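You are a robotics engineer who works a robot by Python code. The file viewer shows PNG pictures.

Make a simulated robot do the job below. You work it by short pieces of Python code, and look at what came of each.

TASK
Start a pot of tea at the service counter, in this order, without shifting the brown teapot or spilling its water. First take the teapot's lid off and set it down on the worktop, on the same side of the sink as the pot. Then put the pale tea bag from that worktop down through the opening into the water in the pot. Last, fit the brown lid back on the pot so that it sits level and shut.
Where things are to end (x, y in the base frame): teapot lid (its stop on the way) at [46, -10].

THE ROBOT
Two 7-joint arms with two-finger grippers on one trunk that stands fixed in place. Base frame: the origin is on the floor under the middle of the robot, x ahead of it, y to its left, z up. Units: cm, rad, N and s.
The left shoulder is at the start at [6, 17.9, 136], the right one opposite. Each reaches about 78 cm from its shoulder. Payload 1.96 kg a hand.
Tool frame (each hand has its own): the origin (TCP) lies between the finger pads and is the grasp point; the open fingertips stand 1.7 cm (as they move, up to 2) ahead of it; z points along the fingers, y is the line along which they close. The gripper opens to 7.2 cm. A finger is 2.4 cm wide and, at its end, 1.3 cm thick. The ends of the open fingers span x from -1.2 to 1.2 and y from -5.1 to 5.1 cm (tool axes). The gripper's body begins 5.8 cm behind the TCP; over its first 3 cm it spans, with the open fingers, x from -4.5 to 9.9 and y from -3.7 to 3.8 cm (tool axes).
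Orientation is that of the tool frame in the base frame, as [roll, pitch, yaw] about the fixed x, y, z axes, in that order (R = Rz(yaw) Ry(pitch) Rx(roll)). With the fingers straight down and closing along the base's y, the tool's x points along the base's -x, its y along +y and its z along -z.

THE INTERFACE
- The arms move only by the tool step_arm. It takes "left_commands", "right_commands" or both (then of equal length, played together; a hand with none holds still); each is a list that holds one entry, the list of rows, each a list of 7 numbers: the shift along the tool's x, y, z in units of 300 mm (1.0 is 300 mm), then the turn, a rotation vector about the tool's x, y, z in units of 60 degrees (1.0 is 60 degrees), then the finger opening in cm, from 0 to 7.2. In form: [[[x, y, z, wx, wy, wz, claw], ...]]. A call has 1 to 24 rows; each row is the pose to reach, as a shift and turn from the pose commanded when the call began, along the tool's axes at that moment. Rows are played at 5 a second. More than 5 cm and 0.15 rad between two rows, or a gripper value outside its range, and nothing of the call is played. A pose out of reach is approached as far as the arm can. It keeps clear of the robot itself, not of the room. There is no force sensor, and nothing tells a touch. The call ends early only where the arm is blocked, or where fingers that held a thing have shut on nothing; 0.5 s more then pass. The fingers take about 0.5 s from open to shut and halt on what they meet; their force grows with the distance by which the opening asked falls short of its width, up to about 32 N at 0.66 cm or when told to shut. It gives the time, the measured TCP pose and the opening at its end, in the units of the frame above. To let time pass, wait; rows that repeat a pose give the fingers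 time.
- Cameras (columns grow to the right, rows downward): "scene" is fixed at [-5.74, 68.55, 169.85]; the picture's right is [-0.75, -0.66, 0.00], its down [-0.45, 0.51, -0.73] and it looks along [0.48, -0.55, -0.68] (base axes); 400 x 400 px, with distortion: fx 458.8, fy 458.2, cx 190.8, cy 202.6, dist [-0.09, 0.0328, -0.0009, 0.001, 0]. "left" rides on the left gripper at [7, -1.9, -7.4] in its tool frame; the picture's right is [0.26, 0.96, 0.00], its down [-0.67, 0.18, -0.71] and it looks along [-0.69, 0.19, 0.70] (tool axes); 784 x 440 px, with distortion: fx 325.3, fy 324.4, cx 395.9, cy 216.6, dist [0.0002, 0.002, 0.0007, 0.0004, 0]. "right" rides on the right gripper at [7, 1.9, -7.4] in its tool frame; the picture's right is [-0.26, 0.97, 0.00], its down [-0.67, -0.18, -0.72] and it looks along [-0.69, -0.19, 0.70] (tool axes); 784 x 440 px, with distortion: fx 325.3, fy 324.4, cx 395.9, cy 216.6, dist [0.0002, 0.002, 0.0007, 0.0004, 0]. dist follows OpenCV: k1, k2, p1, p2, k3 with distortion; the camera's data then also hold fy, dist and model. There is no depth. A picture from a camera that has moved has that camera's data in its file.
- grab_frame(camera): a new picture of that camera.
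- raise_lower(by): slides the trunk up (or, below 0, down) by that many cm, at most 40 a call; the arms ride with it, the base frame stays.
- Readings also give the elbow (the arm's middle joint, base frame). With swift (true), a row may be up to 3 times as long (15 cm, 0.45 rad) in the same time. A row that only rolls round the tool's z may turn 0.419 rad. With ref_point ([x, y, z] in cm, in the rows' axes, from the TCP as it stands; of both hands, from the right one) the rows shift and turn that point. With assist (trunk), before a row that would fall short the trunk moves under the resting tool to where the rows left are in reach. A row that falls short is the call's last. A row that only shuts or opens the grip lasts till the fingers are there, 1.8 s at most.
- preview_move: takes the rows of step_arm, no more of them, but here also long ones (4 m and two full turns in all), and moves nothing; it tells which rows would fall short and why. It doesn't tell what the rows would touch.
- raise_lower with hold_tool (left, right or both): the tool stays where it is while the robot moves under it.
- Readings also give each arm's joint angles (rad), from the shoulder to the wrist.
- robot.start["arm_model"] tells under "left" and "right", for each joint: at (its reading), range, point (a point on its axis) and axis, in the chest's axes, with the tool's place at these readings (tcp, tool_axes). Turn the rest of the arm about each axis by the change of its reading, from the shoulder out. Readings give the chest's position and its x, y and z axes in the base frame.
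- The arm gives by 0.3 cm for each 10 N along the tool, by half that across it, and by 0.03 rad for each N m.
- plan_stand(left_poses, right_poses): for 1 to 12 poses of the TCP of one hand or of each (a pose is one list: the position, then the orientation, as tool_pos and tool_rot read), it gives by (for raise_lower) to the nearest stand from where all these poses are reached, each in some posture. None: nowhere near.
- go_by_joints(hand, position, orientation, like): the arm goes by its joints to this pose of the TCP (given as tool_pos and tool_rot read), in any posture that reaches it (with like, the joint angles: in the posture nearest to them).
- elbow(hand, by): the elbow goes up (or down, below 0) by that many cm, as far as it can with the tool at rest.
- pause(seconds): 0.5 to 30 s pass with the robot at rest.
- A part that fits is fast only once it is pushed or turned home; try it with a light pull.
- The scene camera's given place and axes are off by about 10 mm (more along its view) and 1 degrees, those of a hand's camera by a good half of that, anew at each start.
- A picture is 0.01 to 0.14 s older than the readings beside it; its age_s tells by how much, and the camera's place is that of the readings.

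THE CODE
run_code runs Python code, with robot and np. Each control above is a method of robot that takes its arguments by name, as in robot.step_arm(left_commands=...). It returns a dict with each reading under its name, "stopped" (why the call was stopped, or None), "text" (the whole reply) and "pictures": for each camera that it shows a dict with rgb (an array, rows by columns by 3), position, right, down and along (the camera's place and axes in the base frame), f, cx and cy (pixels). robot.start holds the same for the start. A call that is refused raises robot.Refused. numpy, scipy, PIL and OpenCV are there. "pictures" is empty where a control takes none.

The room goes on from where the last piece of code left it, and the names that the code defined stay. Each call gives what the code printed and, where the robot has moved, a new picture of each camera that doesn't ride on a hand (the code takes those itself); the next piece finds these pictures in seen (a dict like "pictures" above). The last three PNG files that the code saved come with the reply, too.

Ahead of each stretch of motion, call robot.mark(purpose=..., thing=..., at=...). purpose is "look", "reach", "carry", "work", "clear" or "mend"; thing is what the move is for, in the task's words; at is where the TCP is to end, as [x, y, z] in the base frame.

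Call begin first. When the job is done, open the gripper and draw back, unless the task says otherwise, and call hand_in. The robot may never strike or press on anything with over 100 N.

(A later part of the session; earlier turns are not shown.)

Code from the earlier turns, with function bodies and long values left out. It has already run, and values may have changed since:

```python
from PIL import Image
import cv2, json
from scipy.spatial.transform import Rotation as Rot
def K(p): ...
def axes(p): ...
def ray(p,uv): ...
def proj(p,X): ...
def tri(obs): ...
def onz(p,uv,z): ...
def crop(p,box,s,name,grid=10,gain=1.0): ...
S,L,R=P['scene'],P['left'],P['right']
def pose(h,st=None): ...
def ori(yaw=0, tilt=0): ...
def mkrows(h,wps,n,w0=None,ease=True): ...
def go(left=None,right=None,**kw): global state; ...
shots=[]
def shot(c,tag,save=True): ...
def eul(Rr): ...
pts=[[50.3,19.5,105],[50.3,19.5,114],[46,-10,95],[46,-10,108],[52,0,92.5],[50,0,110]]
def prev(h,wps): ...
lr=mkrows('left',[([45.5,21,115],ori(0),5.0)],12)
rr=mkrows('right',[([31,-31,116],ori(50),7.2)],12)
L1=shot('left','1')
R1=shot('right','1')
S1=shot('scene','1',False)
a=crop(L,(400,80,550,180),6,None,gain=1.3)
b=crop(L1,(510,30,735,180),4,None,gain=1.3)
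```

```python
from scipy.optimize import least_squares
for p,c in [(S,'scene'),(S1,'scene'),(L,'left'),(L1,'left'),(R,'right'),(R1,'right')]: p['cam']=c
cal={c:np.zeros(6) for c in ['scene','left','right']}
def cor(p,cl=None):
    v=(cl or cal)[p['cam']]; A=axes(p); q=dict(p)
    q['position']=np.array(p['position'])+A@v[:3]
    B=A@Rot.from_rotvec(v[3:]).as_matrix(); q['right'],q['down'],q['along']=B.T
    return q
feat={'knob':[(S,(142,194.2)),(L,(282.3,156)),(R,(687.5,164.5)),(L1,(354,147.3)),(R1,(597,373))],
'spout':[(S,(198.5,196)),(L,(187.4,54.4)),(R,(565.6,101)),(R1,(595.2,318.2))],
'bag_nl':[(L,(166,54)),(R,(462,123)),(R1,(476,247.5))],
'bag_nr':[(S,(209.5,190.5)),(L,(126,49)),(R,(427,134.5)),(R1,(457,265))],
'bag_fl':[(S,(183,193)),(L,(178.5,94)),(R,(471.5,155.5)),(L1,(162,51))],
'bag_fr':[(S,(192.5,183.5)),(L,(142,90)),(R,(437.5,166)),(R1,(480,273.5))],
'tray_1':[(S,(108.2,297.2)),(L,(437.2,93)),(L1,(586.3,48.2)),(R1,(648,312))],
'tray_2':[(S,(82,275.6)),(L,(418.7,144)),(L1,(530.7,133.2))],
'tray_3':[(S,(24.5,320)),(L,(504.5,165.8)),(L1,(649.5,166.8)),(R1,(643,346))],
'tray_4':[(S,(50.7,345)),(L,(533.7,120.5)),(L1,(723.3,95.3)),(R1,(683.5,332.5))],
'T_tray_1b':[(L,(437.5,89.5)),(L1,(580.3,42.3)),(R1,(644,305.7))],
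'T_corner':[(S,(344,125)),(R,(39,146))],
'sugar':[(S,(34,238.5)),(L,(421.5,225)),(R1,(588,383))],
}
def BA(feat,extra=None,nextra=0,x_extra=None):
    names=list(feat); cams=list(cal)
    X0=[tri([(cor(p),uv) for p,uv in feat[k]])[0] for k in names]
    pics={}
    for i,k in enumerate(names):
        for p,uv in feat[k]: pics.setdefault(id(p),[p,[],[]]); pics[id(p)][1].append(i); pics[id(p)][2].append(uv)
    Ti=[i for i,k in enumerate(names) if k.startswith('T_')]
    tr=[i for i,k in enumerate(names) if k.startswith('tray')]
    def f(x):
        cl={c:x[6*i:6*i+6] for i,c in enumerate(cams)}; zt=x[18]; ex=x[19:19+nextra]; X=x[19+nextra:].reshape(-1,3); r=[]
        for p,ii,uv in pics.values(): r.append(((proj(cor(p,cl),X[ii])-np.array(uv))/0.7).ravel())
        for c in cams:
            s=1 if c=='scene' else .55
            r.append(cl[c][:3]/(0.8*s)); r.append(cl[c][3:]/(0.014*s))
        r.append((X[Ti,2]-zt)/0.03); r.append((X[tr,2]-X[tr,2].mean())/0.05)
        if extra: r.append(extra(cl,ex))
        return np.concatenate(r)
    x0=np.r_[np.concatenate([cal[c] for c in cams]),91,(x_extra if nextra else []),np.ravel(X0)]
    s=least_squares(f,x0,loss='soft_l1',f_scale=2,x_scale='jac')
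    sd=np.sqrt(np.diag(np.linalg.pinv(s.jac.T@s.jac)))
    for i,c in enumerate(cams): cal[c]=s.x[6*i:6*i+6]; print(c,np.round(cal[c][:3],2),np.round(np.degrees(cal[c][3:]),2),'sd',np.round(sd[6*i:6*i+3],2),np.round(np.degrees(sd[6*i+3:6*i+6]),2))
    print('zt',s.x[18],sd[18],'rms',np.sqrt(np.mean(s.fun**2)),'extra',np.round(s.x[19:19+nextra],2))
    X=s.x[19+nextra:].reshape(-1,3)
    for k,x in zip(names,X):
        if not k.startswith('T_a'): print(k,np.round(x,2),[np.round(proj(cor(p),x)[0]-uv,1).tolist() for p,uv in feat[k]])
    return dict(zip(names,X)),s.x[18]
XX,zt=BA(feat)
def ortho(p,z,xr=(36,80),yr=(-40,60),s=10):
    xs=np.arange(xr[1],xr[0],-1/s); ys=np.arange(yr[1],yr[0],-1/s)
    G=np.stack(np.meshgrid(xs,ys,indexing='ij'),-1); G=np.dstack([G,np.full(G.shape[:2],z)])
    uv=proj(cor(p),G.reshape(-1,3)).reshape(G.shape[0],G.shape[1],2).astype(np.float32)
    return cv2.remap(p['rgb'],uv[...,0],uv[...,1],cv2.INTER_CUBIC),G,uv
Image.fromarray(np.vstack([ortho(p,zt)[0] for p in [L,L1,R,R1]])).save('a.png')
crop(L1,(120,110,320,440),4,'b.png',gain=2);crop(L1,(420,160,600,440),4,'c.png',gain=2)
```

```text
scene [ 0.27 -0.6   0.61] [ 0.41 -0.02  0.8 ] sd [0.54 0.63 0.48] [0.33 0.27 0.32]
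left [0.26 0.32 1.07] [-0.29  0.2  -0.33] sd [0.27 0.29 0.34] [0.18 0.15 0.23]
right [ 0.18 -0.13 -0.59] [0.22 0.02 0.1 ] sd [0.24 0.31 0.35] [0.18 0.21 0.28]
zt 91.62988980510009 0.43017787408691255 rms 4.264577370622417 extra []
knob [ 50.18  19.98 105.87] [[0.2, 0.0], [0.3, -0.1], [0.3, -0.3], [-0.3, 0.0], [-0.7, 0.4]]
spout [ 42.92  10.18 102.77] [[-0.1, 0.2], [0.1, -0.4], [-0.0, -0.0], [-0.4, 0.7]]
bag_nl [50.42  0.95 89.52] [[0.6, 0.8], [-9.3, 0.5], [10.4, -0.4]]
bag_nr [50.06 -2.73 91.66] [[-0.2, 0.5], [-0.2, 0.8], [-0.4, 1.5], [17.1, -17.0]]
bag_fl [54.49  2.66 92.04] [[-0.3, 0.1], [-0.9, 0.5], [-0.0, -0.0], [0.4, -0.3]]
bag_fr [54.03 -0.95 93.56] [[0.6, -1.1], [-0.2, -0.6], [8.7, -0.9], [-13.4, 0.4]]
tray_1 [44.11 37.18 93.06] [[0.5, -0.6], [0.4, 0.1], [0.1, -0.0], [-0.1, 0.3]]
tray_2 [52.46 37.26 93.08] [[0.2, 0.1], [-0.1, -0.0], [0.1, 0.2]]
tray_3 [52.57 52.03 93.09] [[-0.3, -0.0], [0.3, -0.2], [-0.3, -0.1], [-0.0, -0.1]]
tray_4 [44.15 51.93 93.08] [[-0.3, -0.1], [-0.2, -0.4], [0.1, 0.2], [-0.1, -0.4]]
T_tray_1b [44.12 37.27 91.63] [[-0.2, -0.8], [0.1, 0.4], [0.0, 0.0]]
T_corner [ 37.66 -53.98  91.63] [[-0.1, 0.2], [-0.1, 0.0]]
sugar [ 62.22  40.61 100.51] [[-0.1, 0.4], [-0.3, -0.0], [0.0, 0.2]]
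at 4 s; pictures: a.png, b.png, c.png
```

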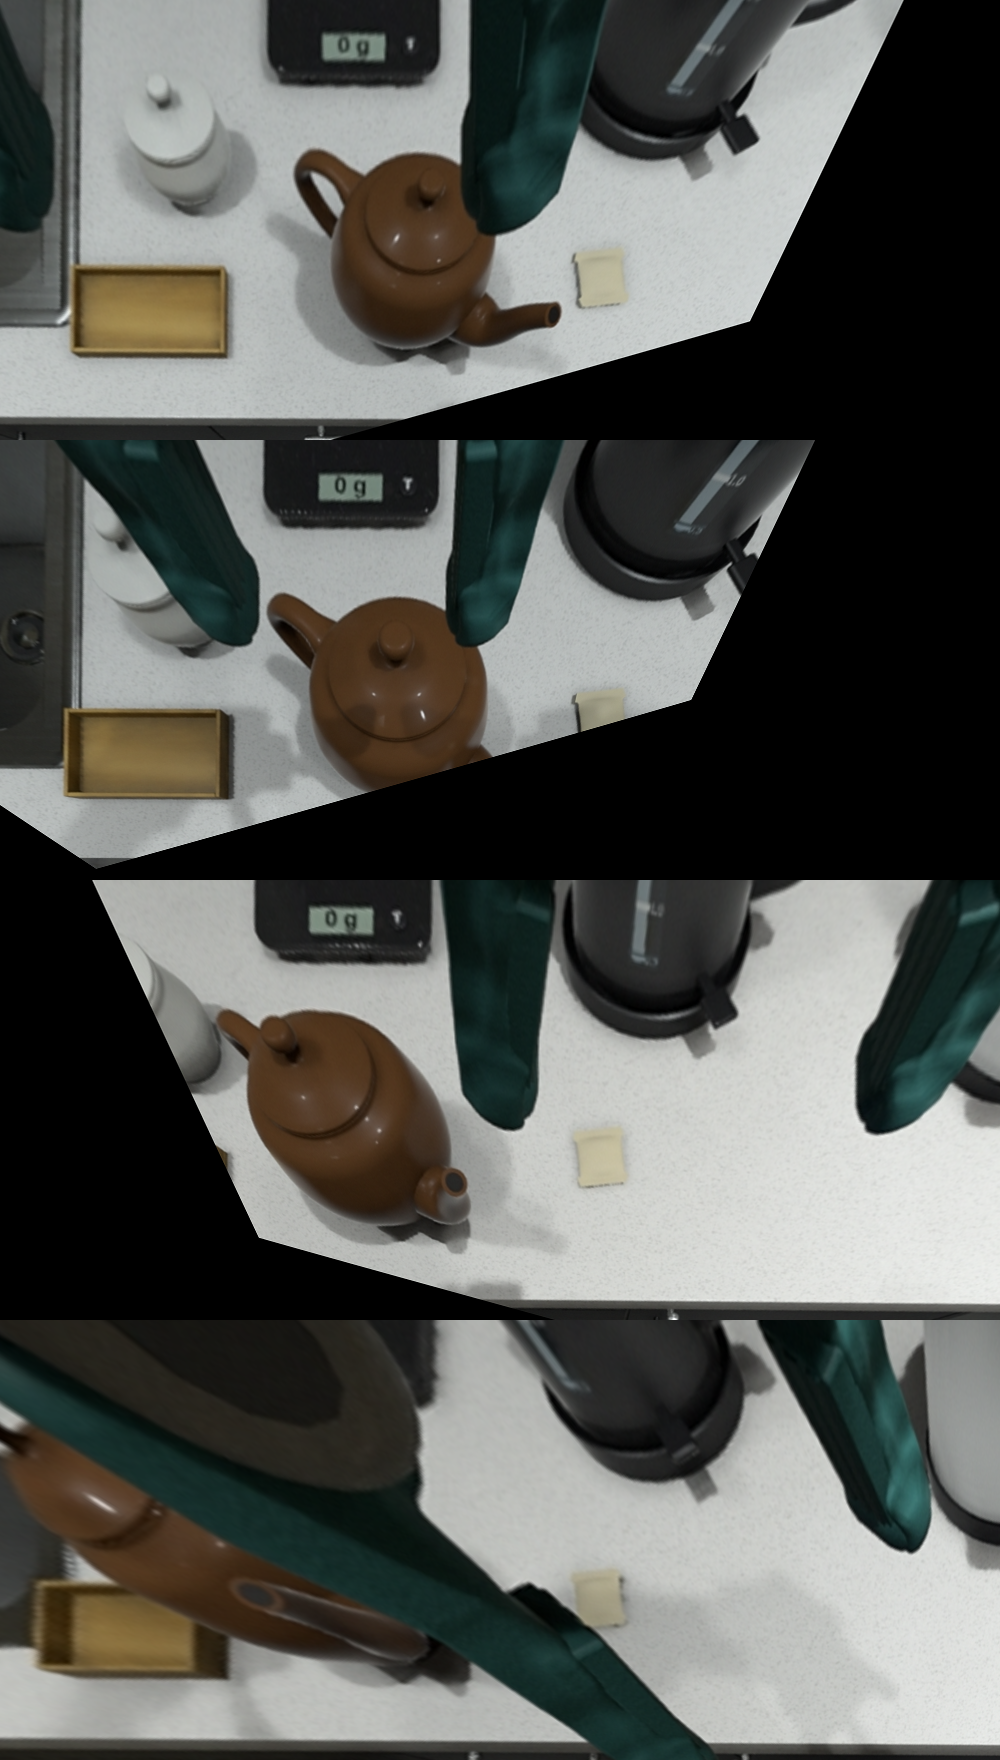

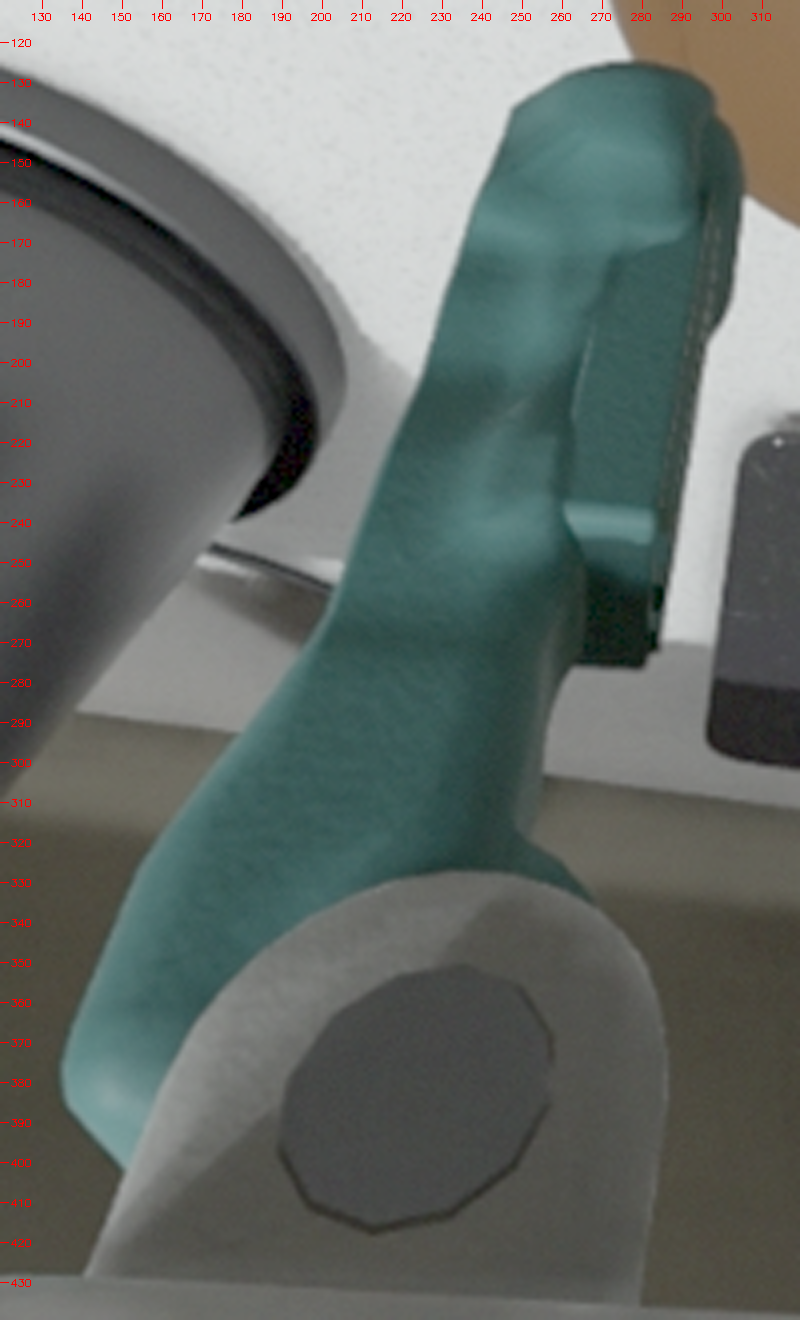

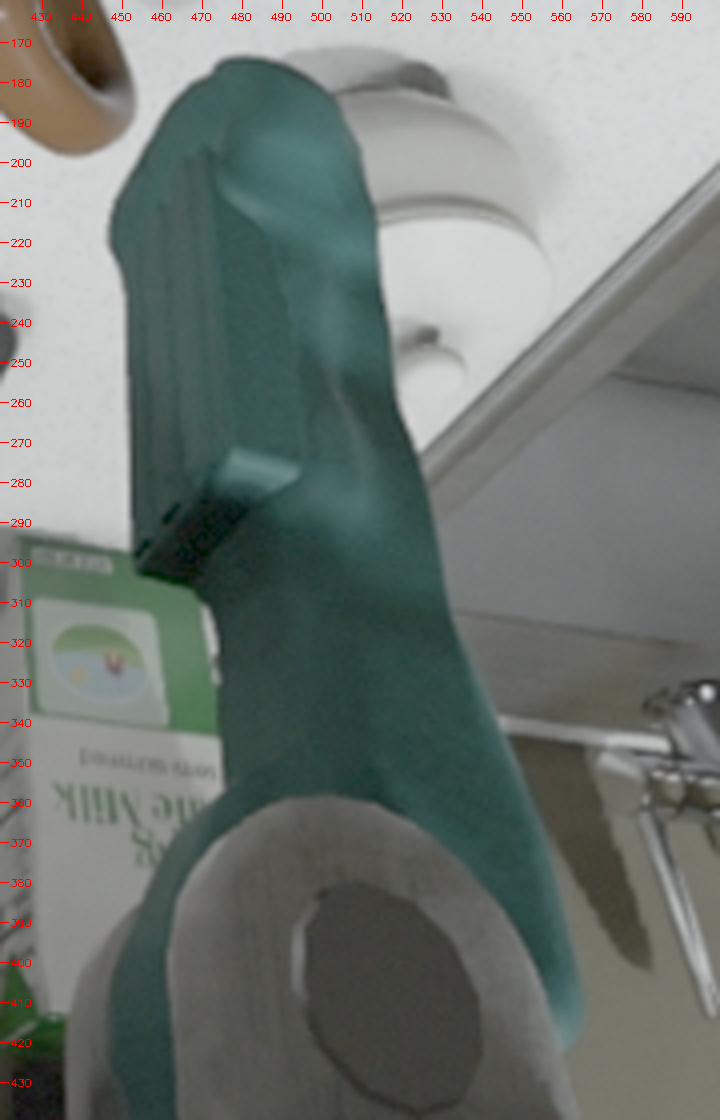

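```python
crop(L,(120,110,600,440),3,'a.png',gain=2,grid=20);crop(R1,(220,130,600,440),3,'b.png',gain=2,grid=20)
im=np.vstack([np.hstack([crop(L,(220,220,280,280),8,None,gain=2),crop(L,(470,260,530,320),8,None,gain=2)]),np.hstack([crop(R1,(265,255,325,315),8,None,gain=2),crop(R1,(480,225,540,285),8,None,gain=2)])])
Image.fromarray(im).save('c.png')
```

```text
at 4 s; pictures: a.png, b.png, c.png
```

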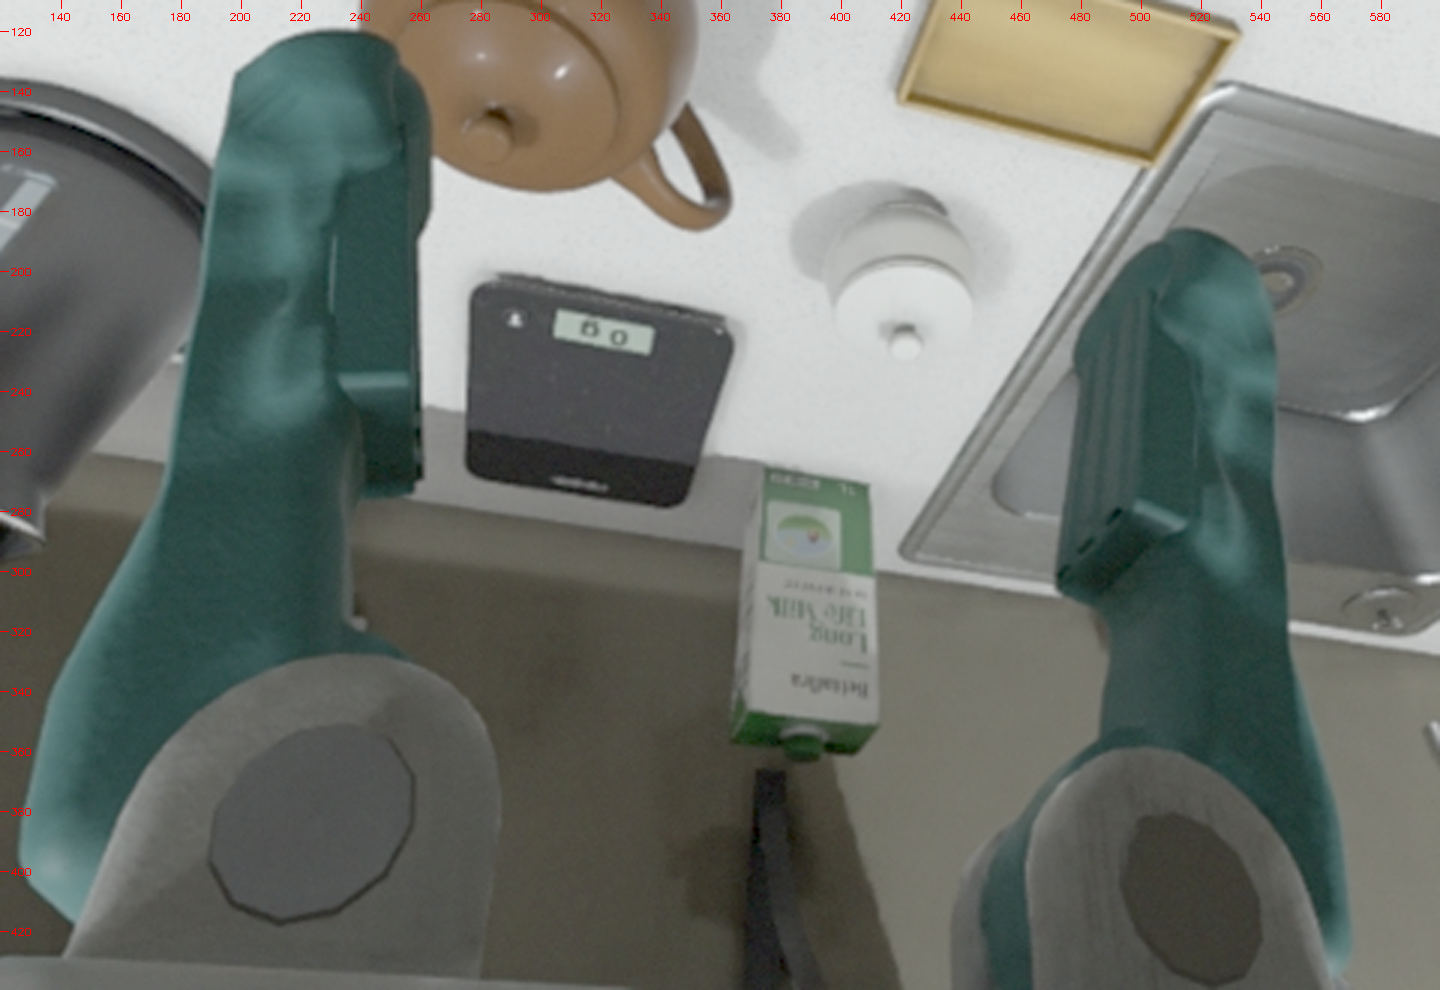

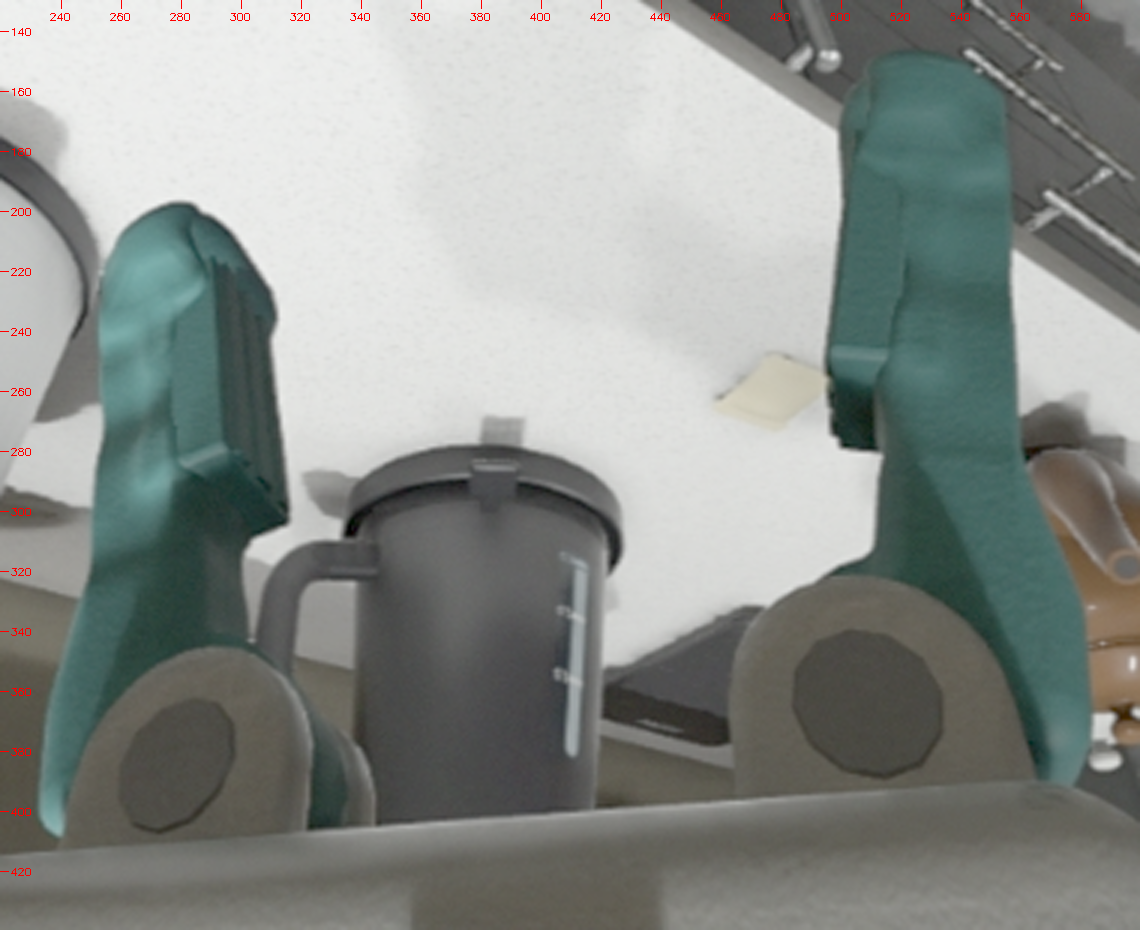

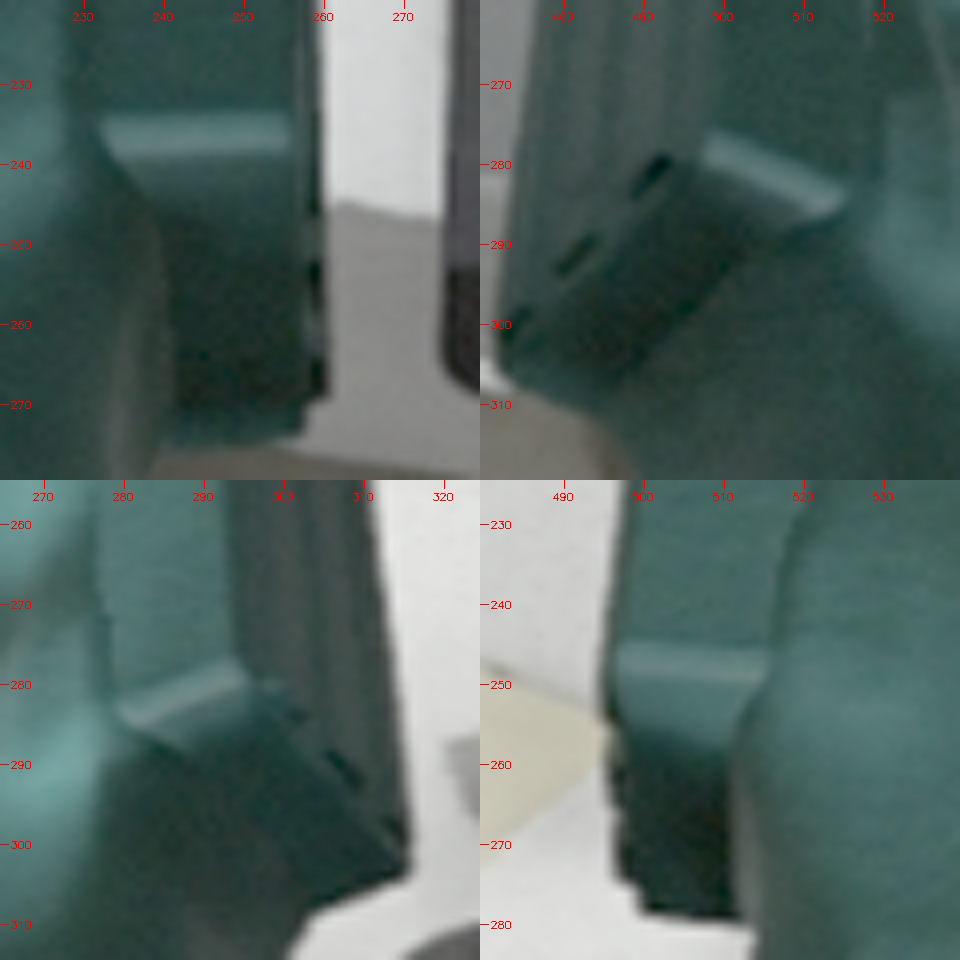

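```python
feat['bag_nl']=[(L,(166,54)),(R,(462,123))]
feat['bag_nr'][3]=(R1,(476,247.5)); feat['bag_fr'][3]=(R1,(457,265)); feat['bag_fl'].append((R1,(480,273.5)))
def stof(p): return [s for s in shots if s['p'] is p][0]['st']
def t2b(p,X):
    o,Rr=pose(p['cam'],stof(p)); return o+Rr.apply(X)
def b2t(p,X):
    o,Rr=pose(p['cam'],stof(p)); return Rr.inv().apply(np.array(X)-o)
sym=[[(223.8,384),(516.5,409)],[(278.6,384),(509,364)]],[[(255.8,236),(497.7,277.5)],[(294.8,278.8),(496.8,246.7)]],[[(258.5,255),(481.5,291.3)],[(307.5,290.5),(496.3,264)]]
def extra(cl,ex):
    r=[]
    pts=[ex[0:3],ex[3:6],np.r_[0,ex[6:8]]]
    for X,s in zip(pts,sym):
        for p,uv in zip([L,R1],s):
            r.append(((proj(cor(p,cl),t2b(p,[X*[1,-1,1],X]))-np.array(uv))/1.0).ravel())
    return np.concatenate(r)
ex0=[1.2,2.5,-5,0.8,3.2,-1.5,3.2,-1.5]
def automatch(pa,pb,z,tag,xr=(39,72),yr=(-35,45),step=30,h=15):
    A,G,ua=ortho(pa,z,xr,yr);B,_,ub=ortho(pb,z,xr,yr); out={}
    def hp(I):
        g=I.astype(np.float32).mean(2); return cv2.GaussianBlur(g,(0,0),0.9)-cv2.GaussianBlur(g,(0,0),3)
    a,b=hp(A),hp(B); m=5
    for i in range(h+m,A.shape[0]-h-m,step):
        for j in range(h+m,A.shape[1]-h-m,step):
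            ok=True
            for I in (A,B):
                w=I[i-h-m:i+h+m+1,j-h-m:j+h+m+1].astype(int)
                if w.min()<110 or np.abs(w[...,0]-w[...,2]).max()>22: ok=False
            if not ok: continue
            c=cv2.matchTemplate(b[i-h-m:i+h+m+1,j-h-m:j+h+m+1],a[i-h:i+h+1,j-h:j+h+1],cv2.TM_CCOEFF_NORMED)
            k,l=np.unravel_index(c.argmax(),c.shape)
            if c.max()<0.55 or min(k,l)==0 or max(k,l)==2*m: continue
            dk=0.5*(c[k-1,l]-c[k+1,l])/(c[k-1,l]-2*c[k,l]+c[k+1,l]); dl=0.5*(c[k,l-1]-c[k,l+1])/(c[k,l-1]-2*c[k,l]+c[k,l+1])
            Xb=G[i,j]-np.array([k+dk-m,l+dl-m,0])/10
            out[f'T_a{tag}_{i}_{j}']=[(pa,tuple(ua[i,j].astype(float))),(pb,tuple(proj(cor(pb),Xb)[0]))]
    ks=list(out); print(tag,len(ks))
    if len(ks)>20: ks=[ks[i] for i in np.linspace(0,len(ks)-1,20).astype(int)]
    return {k:out[k] for k in ks}
XX,zt=BA(feat,extra,8,ex0)
auto={}
for a,b,t in [(L,L1,'l01'),(R,R1,'r01'),(L,R,'lr')]: auto.update(automatch(a,b,zt,t))
XX,zt=BA({**feat,**auto},extra,8,ex0)
```

```text
scene [ 0.55 -0.44  0.3 ] [0.4  0.05 0.37] sd [0.47 0.58 0.4 ] [0.3  0.24 0.23]
left [ 0.54 -0.05  0.51] [-0.26  0.18 -0.63] sd [0.02 0.26 0.27] [0.13 0.13 0.11]
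right [-0.05 -0.26 -1.08] [ 0.14  0.2  -0.44] sd [0.02 0.26 0.27] [0.11 0.07 0.12]
zt 91.57837073405688 0.4014470843232171 rms 0.5644270202210719 extra [ 0.92  2.49 -5.41  0.78  2.89 -2.44  2.86 -2.39]
knob [ 49.57  20.04 105.92] [[0.4, 0.1], [0.5, -0.3], [0.2, -0.6], [-0.5, 0.5], [-0.2, 0.1]]
spout [ 42.4   10.12 102.82] [[0.1, 0.3], [0.2, 0.0], [-0.4, -0.1], [0.1, 0.6]]
bag_nl [48.79  1.97 91.82] [[-0.3, 0.8], [-0.1, -0.9]]
bag_nr [49.45 -2.75 91.81] [[0.1, 0.5], [0.0, 0.2], [-0.3, 0.1], [0.2, 0.1]]
bag_fl [53.95  2.61 92.11] [[-0.2, 0.0], [-0.8, 0.3], [-0.4, -0.7], [0.4, -0.0], [-0.1, 0.6]]
bag_fr [54.72 -2.15 91.93] [[0.2, -0.2], [-0.0, -0.3], [0.4, -0.7], [-0.9, 0.8]]
tray_1 [43.39 37.19 93.07] [[0.5, -0.4], [0.6, -0.2], [-0.2, 0.2], [0.3, 0.5]]
tray_2 [51.74 37.3  93.09] [[0.1, 0.2], [0.0, -0.3], [-0.1, 0.2]]
tray_3 [51.77 52.05 93.1 ] [[-0.3, -0.1], [0.4, -0.5], [-0.3, -0.1], [-0.1, -0.0]]
tray_4 [43.36 51.92 93.09] [[-0.3, -0.1], [-0.1, -0.6], [0.1, 0.2], [-0.1, -0.0]]
T_tray_1b [43.41 37.31 91.58] [[0.1, -1.1], [-0.2, 0.6], [0.3, 0.0]]
T_corner [ 37.8  -54.92  91.58] [[-0.4, -0.3], [-0.1, -0.2]]
sugar [ 61.51  40.71 100.56] [[-0.2, 0.0], [-0.1, -0.1], [0.1, 0.1]]
l01 21
r01 64
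lr 31
scene [ 0.34 -0.4   0.27] [0.39 0.11 0.35] sd [0.45 0.57 0.38] [0.3  0.23 0.22]
left [0.53 0.03 0.75] [-0.13  0.09 -0.69] sd [0.02 0.25 0.26] [0.08 0.06 0.08]
right [-0.03 -0.18 -0.84] [ 0.31  0.11 -0.4 ] sd [0.02 0.26 0.26] [0.08 0.05 0.09]
zt 91.39553532025312 0.36113282565087923 rms 0.41361439568740505 extra [ 0.88  2.42 -5.34  0.74  2.81 -2.44  2.78 -2.4 ]
knob [ 49.82  20.03 105.68] [[0.1, 0.1], [0.9, -0.2], [0.3, -0.6], [-0.8, 0.2], [-0.4, 0.3]]
spout [ 42.58  10.07 102.64] [[0.0, 0.1], [0.3, -0.1], [-0.4, -0.1], [0.0, 0.7]]
bag_nl [48.92  1.89 91.67] [[-0.2, 0.6], [-0.1, -0.6]]
bag_nr [49.56 -2.82 91.67] [[0.2, 0.4], [0.1, -0.0], [-0.2, 0.3], [0.1, 0.1]]
bag_fl [54.13  2.54 91.93] [[-0.2, -0.1], [-0.5, 0.3], [-0.2, -0.4], [0.4, -0.3], [-0.4, 0.7]]
bag_fr [54.84 -2.22 91.77] [[0.3, -0.3], [0.1, -0.6], [0.5, -0.5], [-1.1, 0.8]]
tray_1 [43.58 37.22 92.79] [[0.4, -0.3], [0.9, -0.0], [-0.5, 0.1], [0.6, 0.5]]
tray_2 [51.96 37.32 92.81] [[0.1, 0.2], [0.3, -0.2], [-0.3, 0.1]]
tray_3 [51.99 52.08 92.81] [[-0.3, -0.2], [0.6, -0.3], [-0.6, -0.1], [0.3, 0.2]]
tray_4 [43.56 51.96 92.8 ] [[-0.2, -0.1], [0.1, -0.5], [-0.3, 0.2], [0.5, 0.1]]
T_tray_1b [43.59 37.28 91.39] [[0.2, -0.9], [-0.4, 0.5], [0.8, 0.3]]
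T_corner [ 37.83 -55.03  91.4 ] [[-0.3, -0.1], [-0.1, -0.1]]
sugar [ 61.78  40.71 100.24] [[-0.1, 0.2], [-0.1, -0.1], [-0.0, 0.2]]
at 4 s; pictures: none, as the robot has not moved
```

```python
def ony(p,uv,y):
    o,d=ray(cor(p),uv); o2=b2t(p,o); d2=b2t(p,o+d)-o2; return o2+d2*(y-o2[1])/d2[1]
for uv in [(478.5,234),(477.5,227),(479.5,218),(485,208),(491,200),(497,195),(506,190),(510,190),(510,197)]: print('L',uv,np.round(ony(L,uv,3.75),2))
for uv in [(311.5,240),(311.5,230),(306,218),(298,208),(288,201),(284,201)]: print('R',uv,np.round(ony(R1,uv,-3.75),2))
for uv in [(447,220),(448,210),(455,199),(463,187),(472,179),(475,176)]: print('L1',uv,np.round(ony(L1,uv,2.5),2))
rim=[(L1,[(290,100),(293,89),(303,73),(316,62),(333,55),(352,52.3),(372,55),(390,62),(405,74),(417,89),(424,107),(425.3,124)]),
(L,[(254,121),(266,111),(280,108),(296,111),(310,119),(321,131),(325.5,146)]),
(R,[(620,170),(619,158),(626,140),(640,126),(660,113.5),(680,106.5),(700,105),(715,108)]),
(S,[(124,207),(130,214),(141,217),(153,215),(161,209),(163,205)])]
def fitcirc(rim,x0):
    def f(x):
        return np.concatenate([[np.linalg.norm(onz(cor(p),uv,x[2])[:2]-x[:2])-x[3] for uv in uvs] for p,uvs in rim])
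    s=least_squares(f,x0); return s.x,np.std(s.fun)
print(fitcirc(rim,[50,20,103,4.3]))
kc=XX['knob']; 
print('knob dia',np.linalg.norm(onz(cor(L1),(338,146),kc[2])-onz(cor(L1),(370.5,149),kc[2])))
for uv in [(598,378),(597,373),(595,368.5),(594,365)]:
    o,d=ray(cor(R1),uv); t=np.dot(kc[:2]-o[:2],d[:2])/np.dot(d[:2],d[:2]); print(uv,o+t*d)
def overlay(p,box,s,pts,name,gain=1.5,grid=10):
    im=crop(p,box,s,None,gain=gain,grid=grid)
    for uv in proj(cor(p),pts): cv2.circle(im,(int((uv[0]-box[0]+.5)*s),int((uv[1]-box[1]+.5)*s)),2,(255,255,0),-1)
    if name: Image.fromarray(im).save(name)
    return im
o,Rr=pose('left')
pts=[o+Rr.apply([x,y,z]) for x,z in [(-1.2,1),(0,1.85),(1.2,1)] for y in [-3.8,-2.5,2.5,3.8]]
overlay(S1,(120,140,200,220),12,pts+[kc],'a.png');
```

```text
L (478.5, 234) [-1.03  3.75  0.69]
L (477.5, 227) [-1.    3.75  1.  ]
L (479.5, 218) [-0.75  3.75  1.22]
L (485, 208) [-0.3   3.75  1.29]
L (491, 200) [0.13 3.75 1.25]
L (497, 195) [0.49 3.75 1.12]
L (506, 190) [0.96 3.75 0.86]
L (510, 190) [1.12 3.75 0.68]
L (510, 197) [1.02 3.75 0.46]
R (311.5, 240) [-0.98 -3.75  0.65]
R (311.5, 230) [-0.82 -3.75  1.04]
R (306, 218) [-0.26 -3.75  1.19]
R (298, 208) [ 0.38 -3.75  1.11]
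R (288, 201) [ 1.02 -3.75  0.82]
R (284, 201) [ 1.21 -3.75  0.62]
L1 (447, 220) [-0.67  2.5   0.8 ]
L1 (448, 210) [-0.49  2.5   1.12]
L1 (455, 199) [0.12 2.5  1.06]
L1 (463, 187) [0.75 2.5  0.98]
L1 (472, 179) [1.32 2.5  0.71]
L1 (475, 176) [1.5  2.5  0.64]
(array([ 49.75923961,  19.9523621 , 102.94119223,   4.28760238]), np.float64(0.10383932175755403))
knob dia 1.912634122249045
(598, 378) [ 49.87913383  20.00175972 106.3471821 ]
(597, 373) [ 49.75075475  20.06011454 105.64237964]
(595, 368.5) [ 49.76752973  20.05252994 104.97131608]
(594, 365) [ 49.71238443  20.07741757 104.45392635]
at 4 s; pictures: a.png
```

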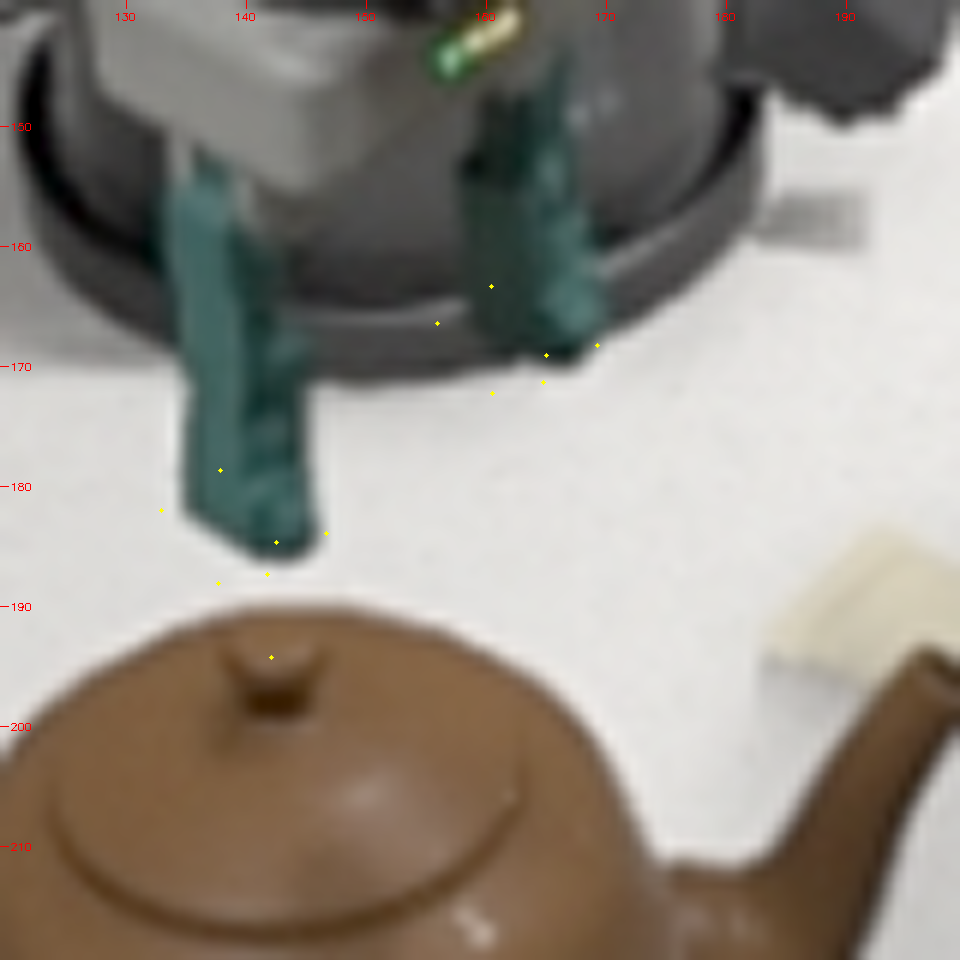

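```python
def extra(cl,ex):
    r=[]
    pts=[ex[0:3],ex[3:6],np.r_[0,ex[6:8]]]
    for X,s in zip(pts,sym):
        for p,uv in zip([L,R1],s):
            r.append(((proj(cor(p,cl),t2b(p,[X*[1,-1,1],X]))-np.array(uv))/1.0).ravel())
    r.append([(ex[7]+2.05)/0.05])
    return np.concatenate(r)
robot.mark(purpose='reach',thing='teapot lid',at=[49.8,20.0,106.1])
go(mkrows('left',[([49.0,20.2,111.3],ori(0),4.3),([49.8,20.0,109],ori(0),4.0)],7))
L2=shot('left','2');R2=shot('right','2',False);S2=shot('scene','2',False)
crop(L2,(250,0,500,220),5,'a.png',gain=1.7)
crop(R2,(560,320,680,440),8,'b.png',gain=1.7);
```

```text
t: 5.6
left_tool_pos: [49.83, 19.78, 109.2]
left_tool_rot: [3.141, -0.009, 3.136]
left_width: 4.05
left_joint angles: [0.094, 0.846, 0.059, 1.665, -0.075, 0.641, 0.002]
left_elbow: [28.4, 20.01, 151.56]
right_tool_pos: [30.89, -31.17, 116.13]
right_tool_rot: [3.14, 0.001, -2.269]
right_width: 7.19
right_joint angles: [0.279, 0.274, -0.218, 2.391, 0.127, 0.487, -1.475]
right_elbow: [15.76, -21.44, 160.95]
left joints allow a turn about the tool's z of: [3.491, -3.665]
trunk travel left (down, up): [-90.5, 8.5]
chest position: [0.26, 0.08, 135.88]
chest axes: [[1.0, 0.0, -0.0019], [0.0, 1.0, 0.0003], [0.0019, -0.0003, 1.0]]
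at 6 s; pictures: scene, left_2.png, a.png, b.png
```

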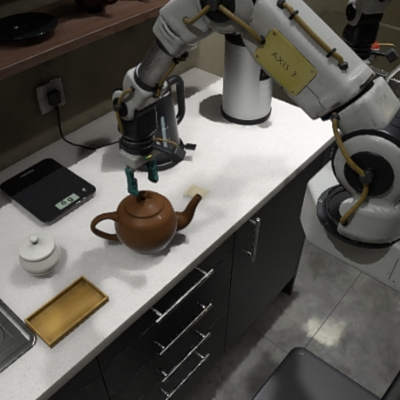

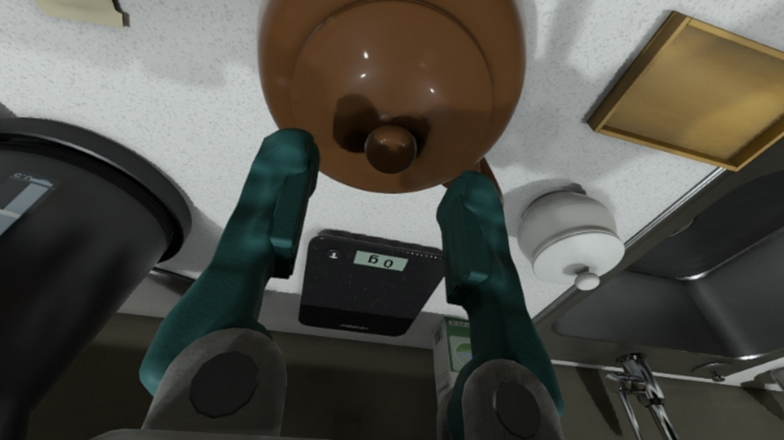

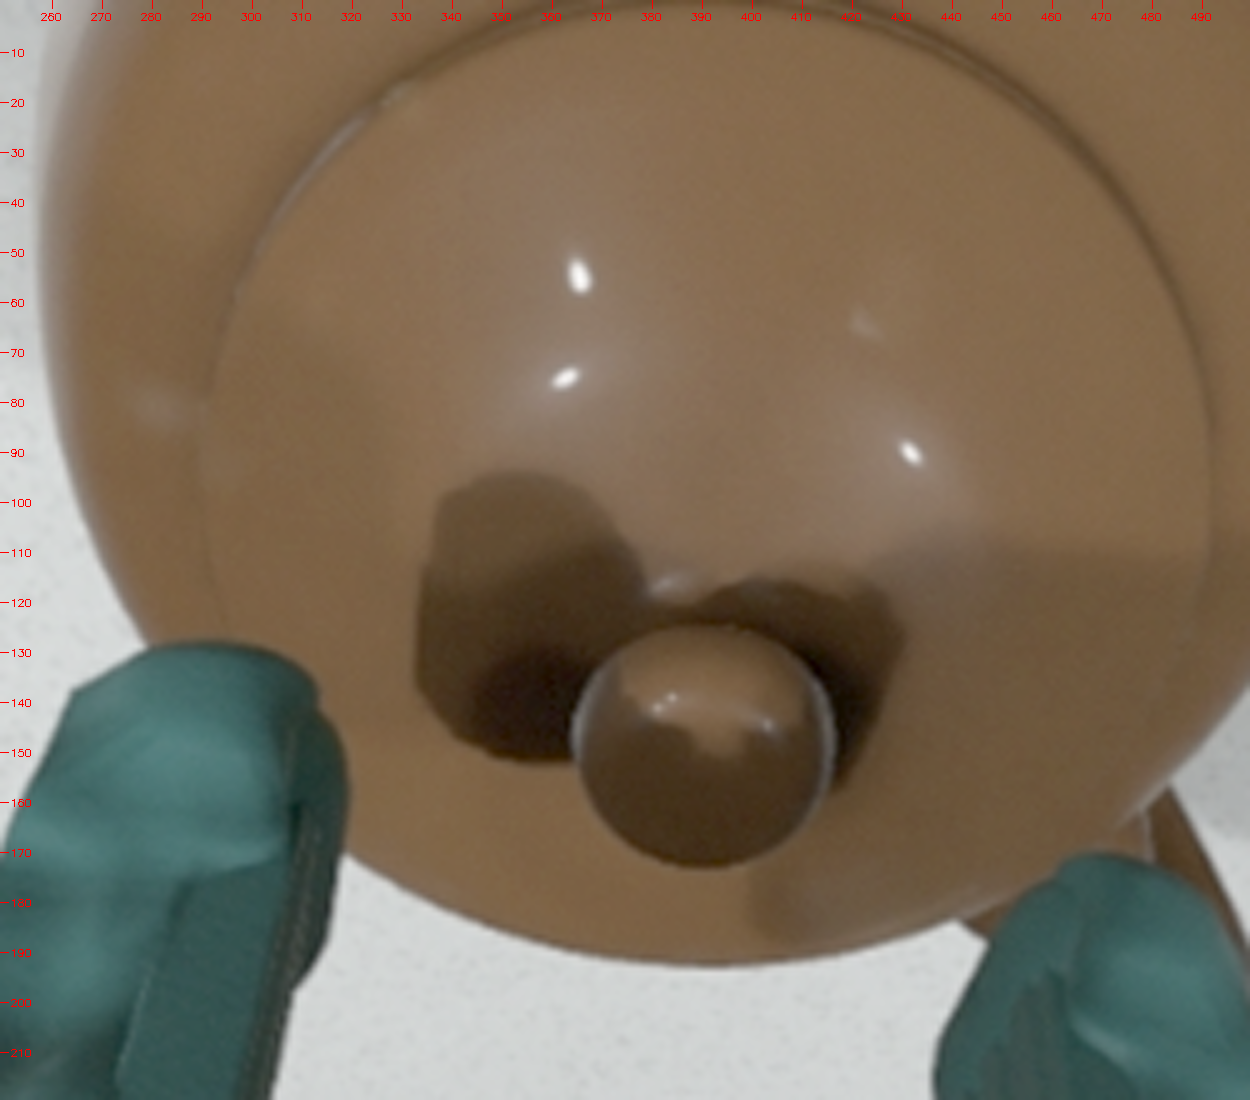

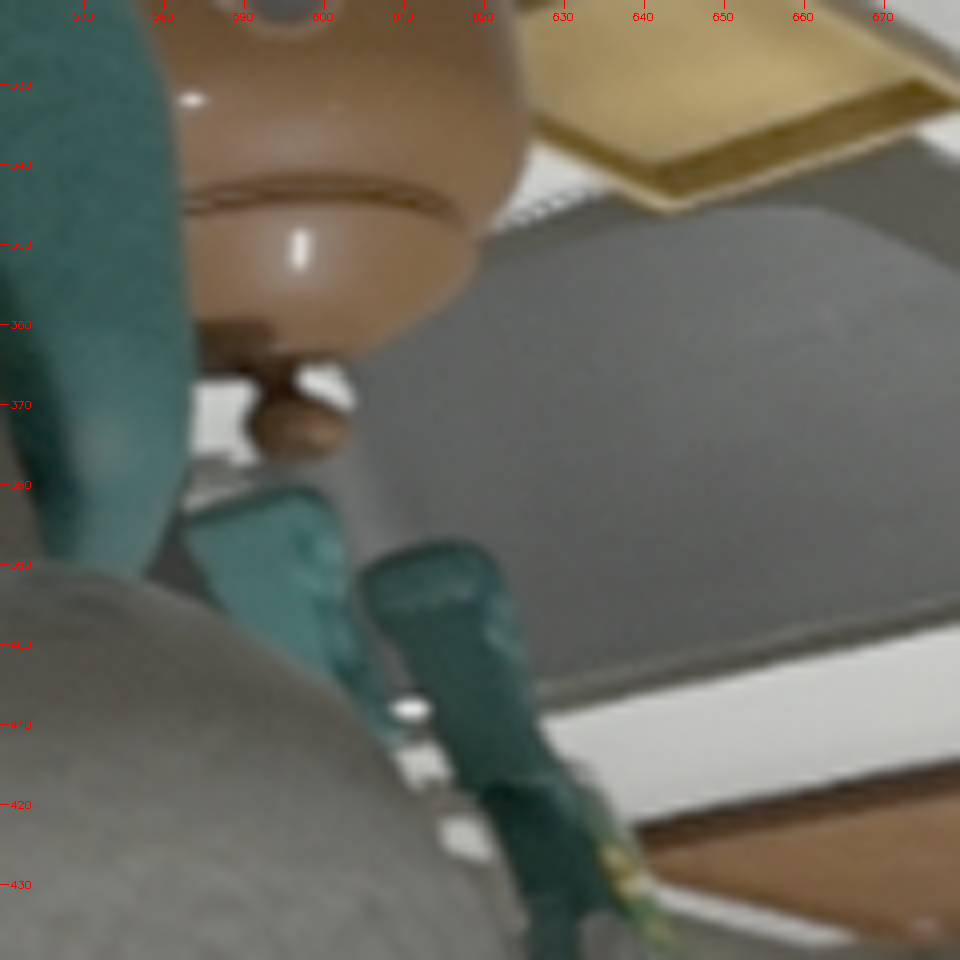

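```python
_shot=shot
def shot(c,tag,save=True):
    p=_shot(c,tag,save); p['cam']=c; return p
L2['cam']='left';R2['cam']='right';S2['cam']='scene'
print('pred',proj(cor(L2),XX['knob']))
feat['knob'].append((L2,(390.3,148.6)))
auto.update(automatch(L1,L2,zt,'l12'))
XX,zt=BA({**feat,**auto},extra,8,ex0)
rim.append((L2,[(290,85),(297,58),(310,35),(331,16),(355,4),(420,3),(445,14),(470,34),(485,57),(492,85),(491,110)]))
print(fitcirc(rim,[50,20,103,4.3]))
print(tri([(cor(L1),(354,147.3)),(cor(L2),(390.3,148.6)),(cor(R),(687.5,164.5)),(cor(R1),(597,373))]))
print(onz(cor(L2),(390.3,148.6),XX['knob'][2]))
o,Rr=pose('left')
pts=[o+Rr.apply([x,y,z]) for x,z in [(-1.2,1),(0,1.85),(1.2,1)] for y in [-3.3,-2.0,2.0,3.3]]
overlay(R2,(560,320,680,440),8,pts+[XX['knob']],'a.png');
```

```text
pred [[387.3409189  143.96460356]]
l12 17
scene [ 0.34 -0.37  0.28] [0.28 0.09 0.44] sd [0.45 0.55 0.34] [0.29 0.23 0.21]
left [ 0.53 -0.3   0.82] [-0.41  0.19 -0.54] sd [0.02 0.04 0.1 ] [0.08 0.06 0.08]
right [-0.03 -0.48 -0.78] [ 0.26  0.16 -0.28] sd [0.02 0.05 0.11] [0.08 0.04 0.09]
zt 91.00419176582909 0.09304914223760294 rms 0.7666921000711561 extra [ 0.9   2.48 -5.04  0.76  2.88 -2.09  2.84 -2.05]
knob [ 49.78  20.13 105.48] [[0.0, 0.1], [1.2, 0.2], [0.5, -0.2], [0.3, 1.9], [-0.3, 0.3], [-0.9, -1.1]]
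spout [ 42.51  10.16 102.38] [[0.1, 0.3], [0.2, -0.1], [-0.3, 0.0], [0.1, 0.5]]
bag_nl [48.92  1.99 91.3 ] [[-0.2, 0.5], [-0.1, -0.5]]
bag_nr [49.55 -2.73 91.32] [[0.1, 0.5], [0.0, -0.1], [-0.1, 0.4], [0.1, 0.1]]
bag_fl [54.08  2.62 91.64] [[-0.1, -0.1], [-0.8, -0.0], [-0.3, -0.4], [0.6, -0.1], [-0.2, 0.7]]
bag_fr [54.84 -2.13 91.43] [[0.2, -0.2], [0.0, -0.7], [0.6, -0.4], [-1.1, 0.8]]
tray_1 [43.54 37.31 92.62] [[0.6, -0.5], [0.8, -0.4], [-0.4, 0.3], [0.5, 0.5]]
tray_2 [51.93 37.42 92.64] [[0.1, 0.1], [0.2, -0.5], [-0.1, 0.3]]
tray_3 [52.   52.23 92.65] [[-0.3, -0.1], [0.6, -0.6], [-0.6, -0.0], [0.3, 0.2]]
tray_4 [43.54 52.1  92.65] [[-0.2, -0.1], [0.2, -0.8], [-0.2, 0.3], [0.3, 0.0]]
T_tray_1b [43.59 37.48 91.01] [[0.5, -1.5], [-0.4, 0.7], [0.2, -0.4]]
T_corner [ 37.7  -54.99  91.  ] [[-0.2, -0.2], [-0.0, -0.1]]
sugar [ 61.8   40.81 100.08] [[-0.2, 0.1], [-0.1, -0.3], [-0.0, 0.3]]
(array([ 49.72990989,  20.06155687, 102.67118315,   4.27262306]), np.float64(0.12137501889083337))
(array([ 49.75672928,  20.12370564, 105.46195291]), [array([0.3, 1.3]), array([-0.9, -2. ]), array([ 0.4, -0.5]), array([-0.2,  0.2])])
[ 49.82151761  20.17518119 105.4806834 ]
at 6 s; pictures: a.png
```

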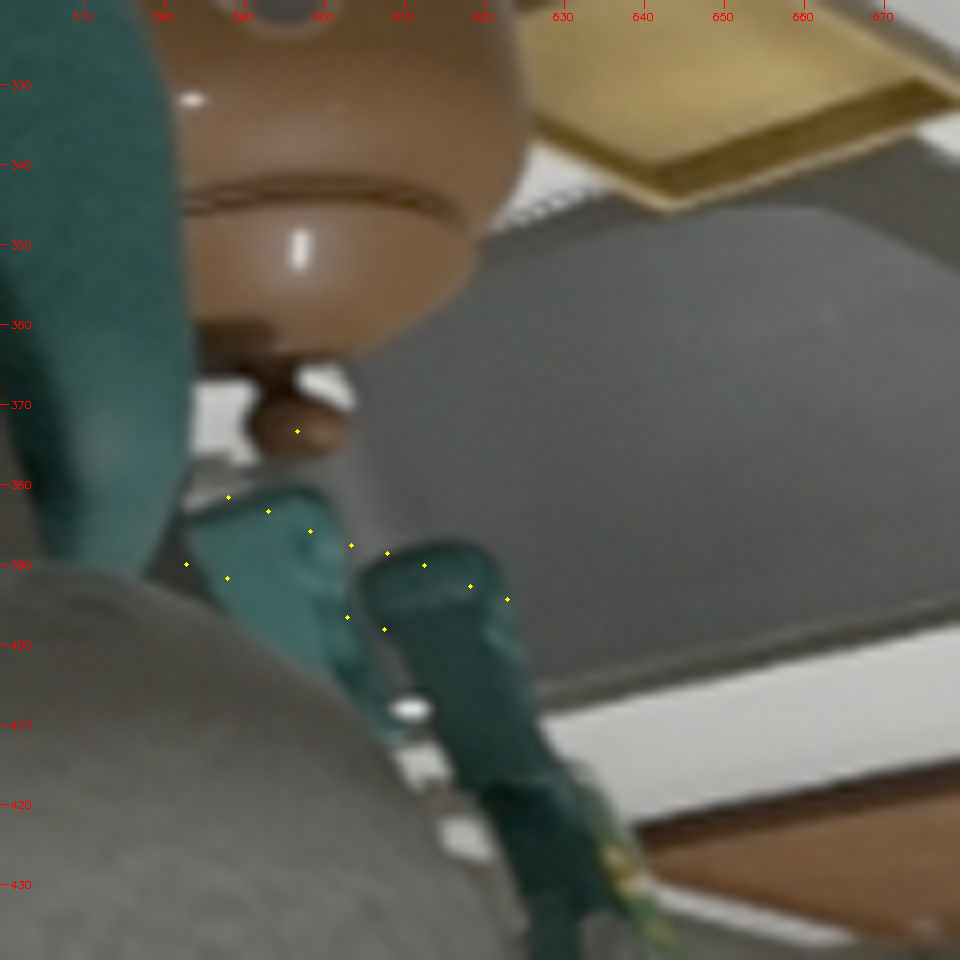

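```python
go(mkrows('left',[([49.8,20.15,106.35],ori(0),3.0)],5))
L3=shot('left','3');R3=shot('right','3',False)
a=overlay(L3,(250,50,550,290),4,[XX['knob'],t2b(L3,[0,0,0.9])],'a.png',gain=1.9)
crop(R3,(560,320,680,440),8,'b.png',gain=1.7);
```

```text
t: 6.9
left_tool_pos: [49.72, 20.17, 106.34]
left_tool_rot: [-3.141, 0.001, -3.139]
left_width: 3.09
left_joint angles: [0.096, 0.923, 0.052, 1.639, -0.077, 0.581, 0.003]
left_elbow: [29.46, 20.0, 149.62]
right_tool_pos: [30.9, -31.16, 116.13]
right_tool_rot: [3.14, 0.001, -2.269]
right_width: 7.19
right_joint angles: [0.279, 0.274, -0.218, 2.391, 0.127, 0.487, -1.475]
right_elbow: [15.76, -21.44, 160.95]
left joints allow a turn about the tool's z of: [3.665, -3.665]
trunk travel left (down, up): [-90.5, 8.5]
chest position: [0.26, 0.09, 135.88]
chest axes: [[1.0, 0.0, -0.0019], [0.0, 1.0, 0.0002], [0.0019, -0.0002, 1.0]]
at 7 s; pictures: scene, left_3.png, a.png, b.png
```

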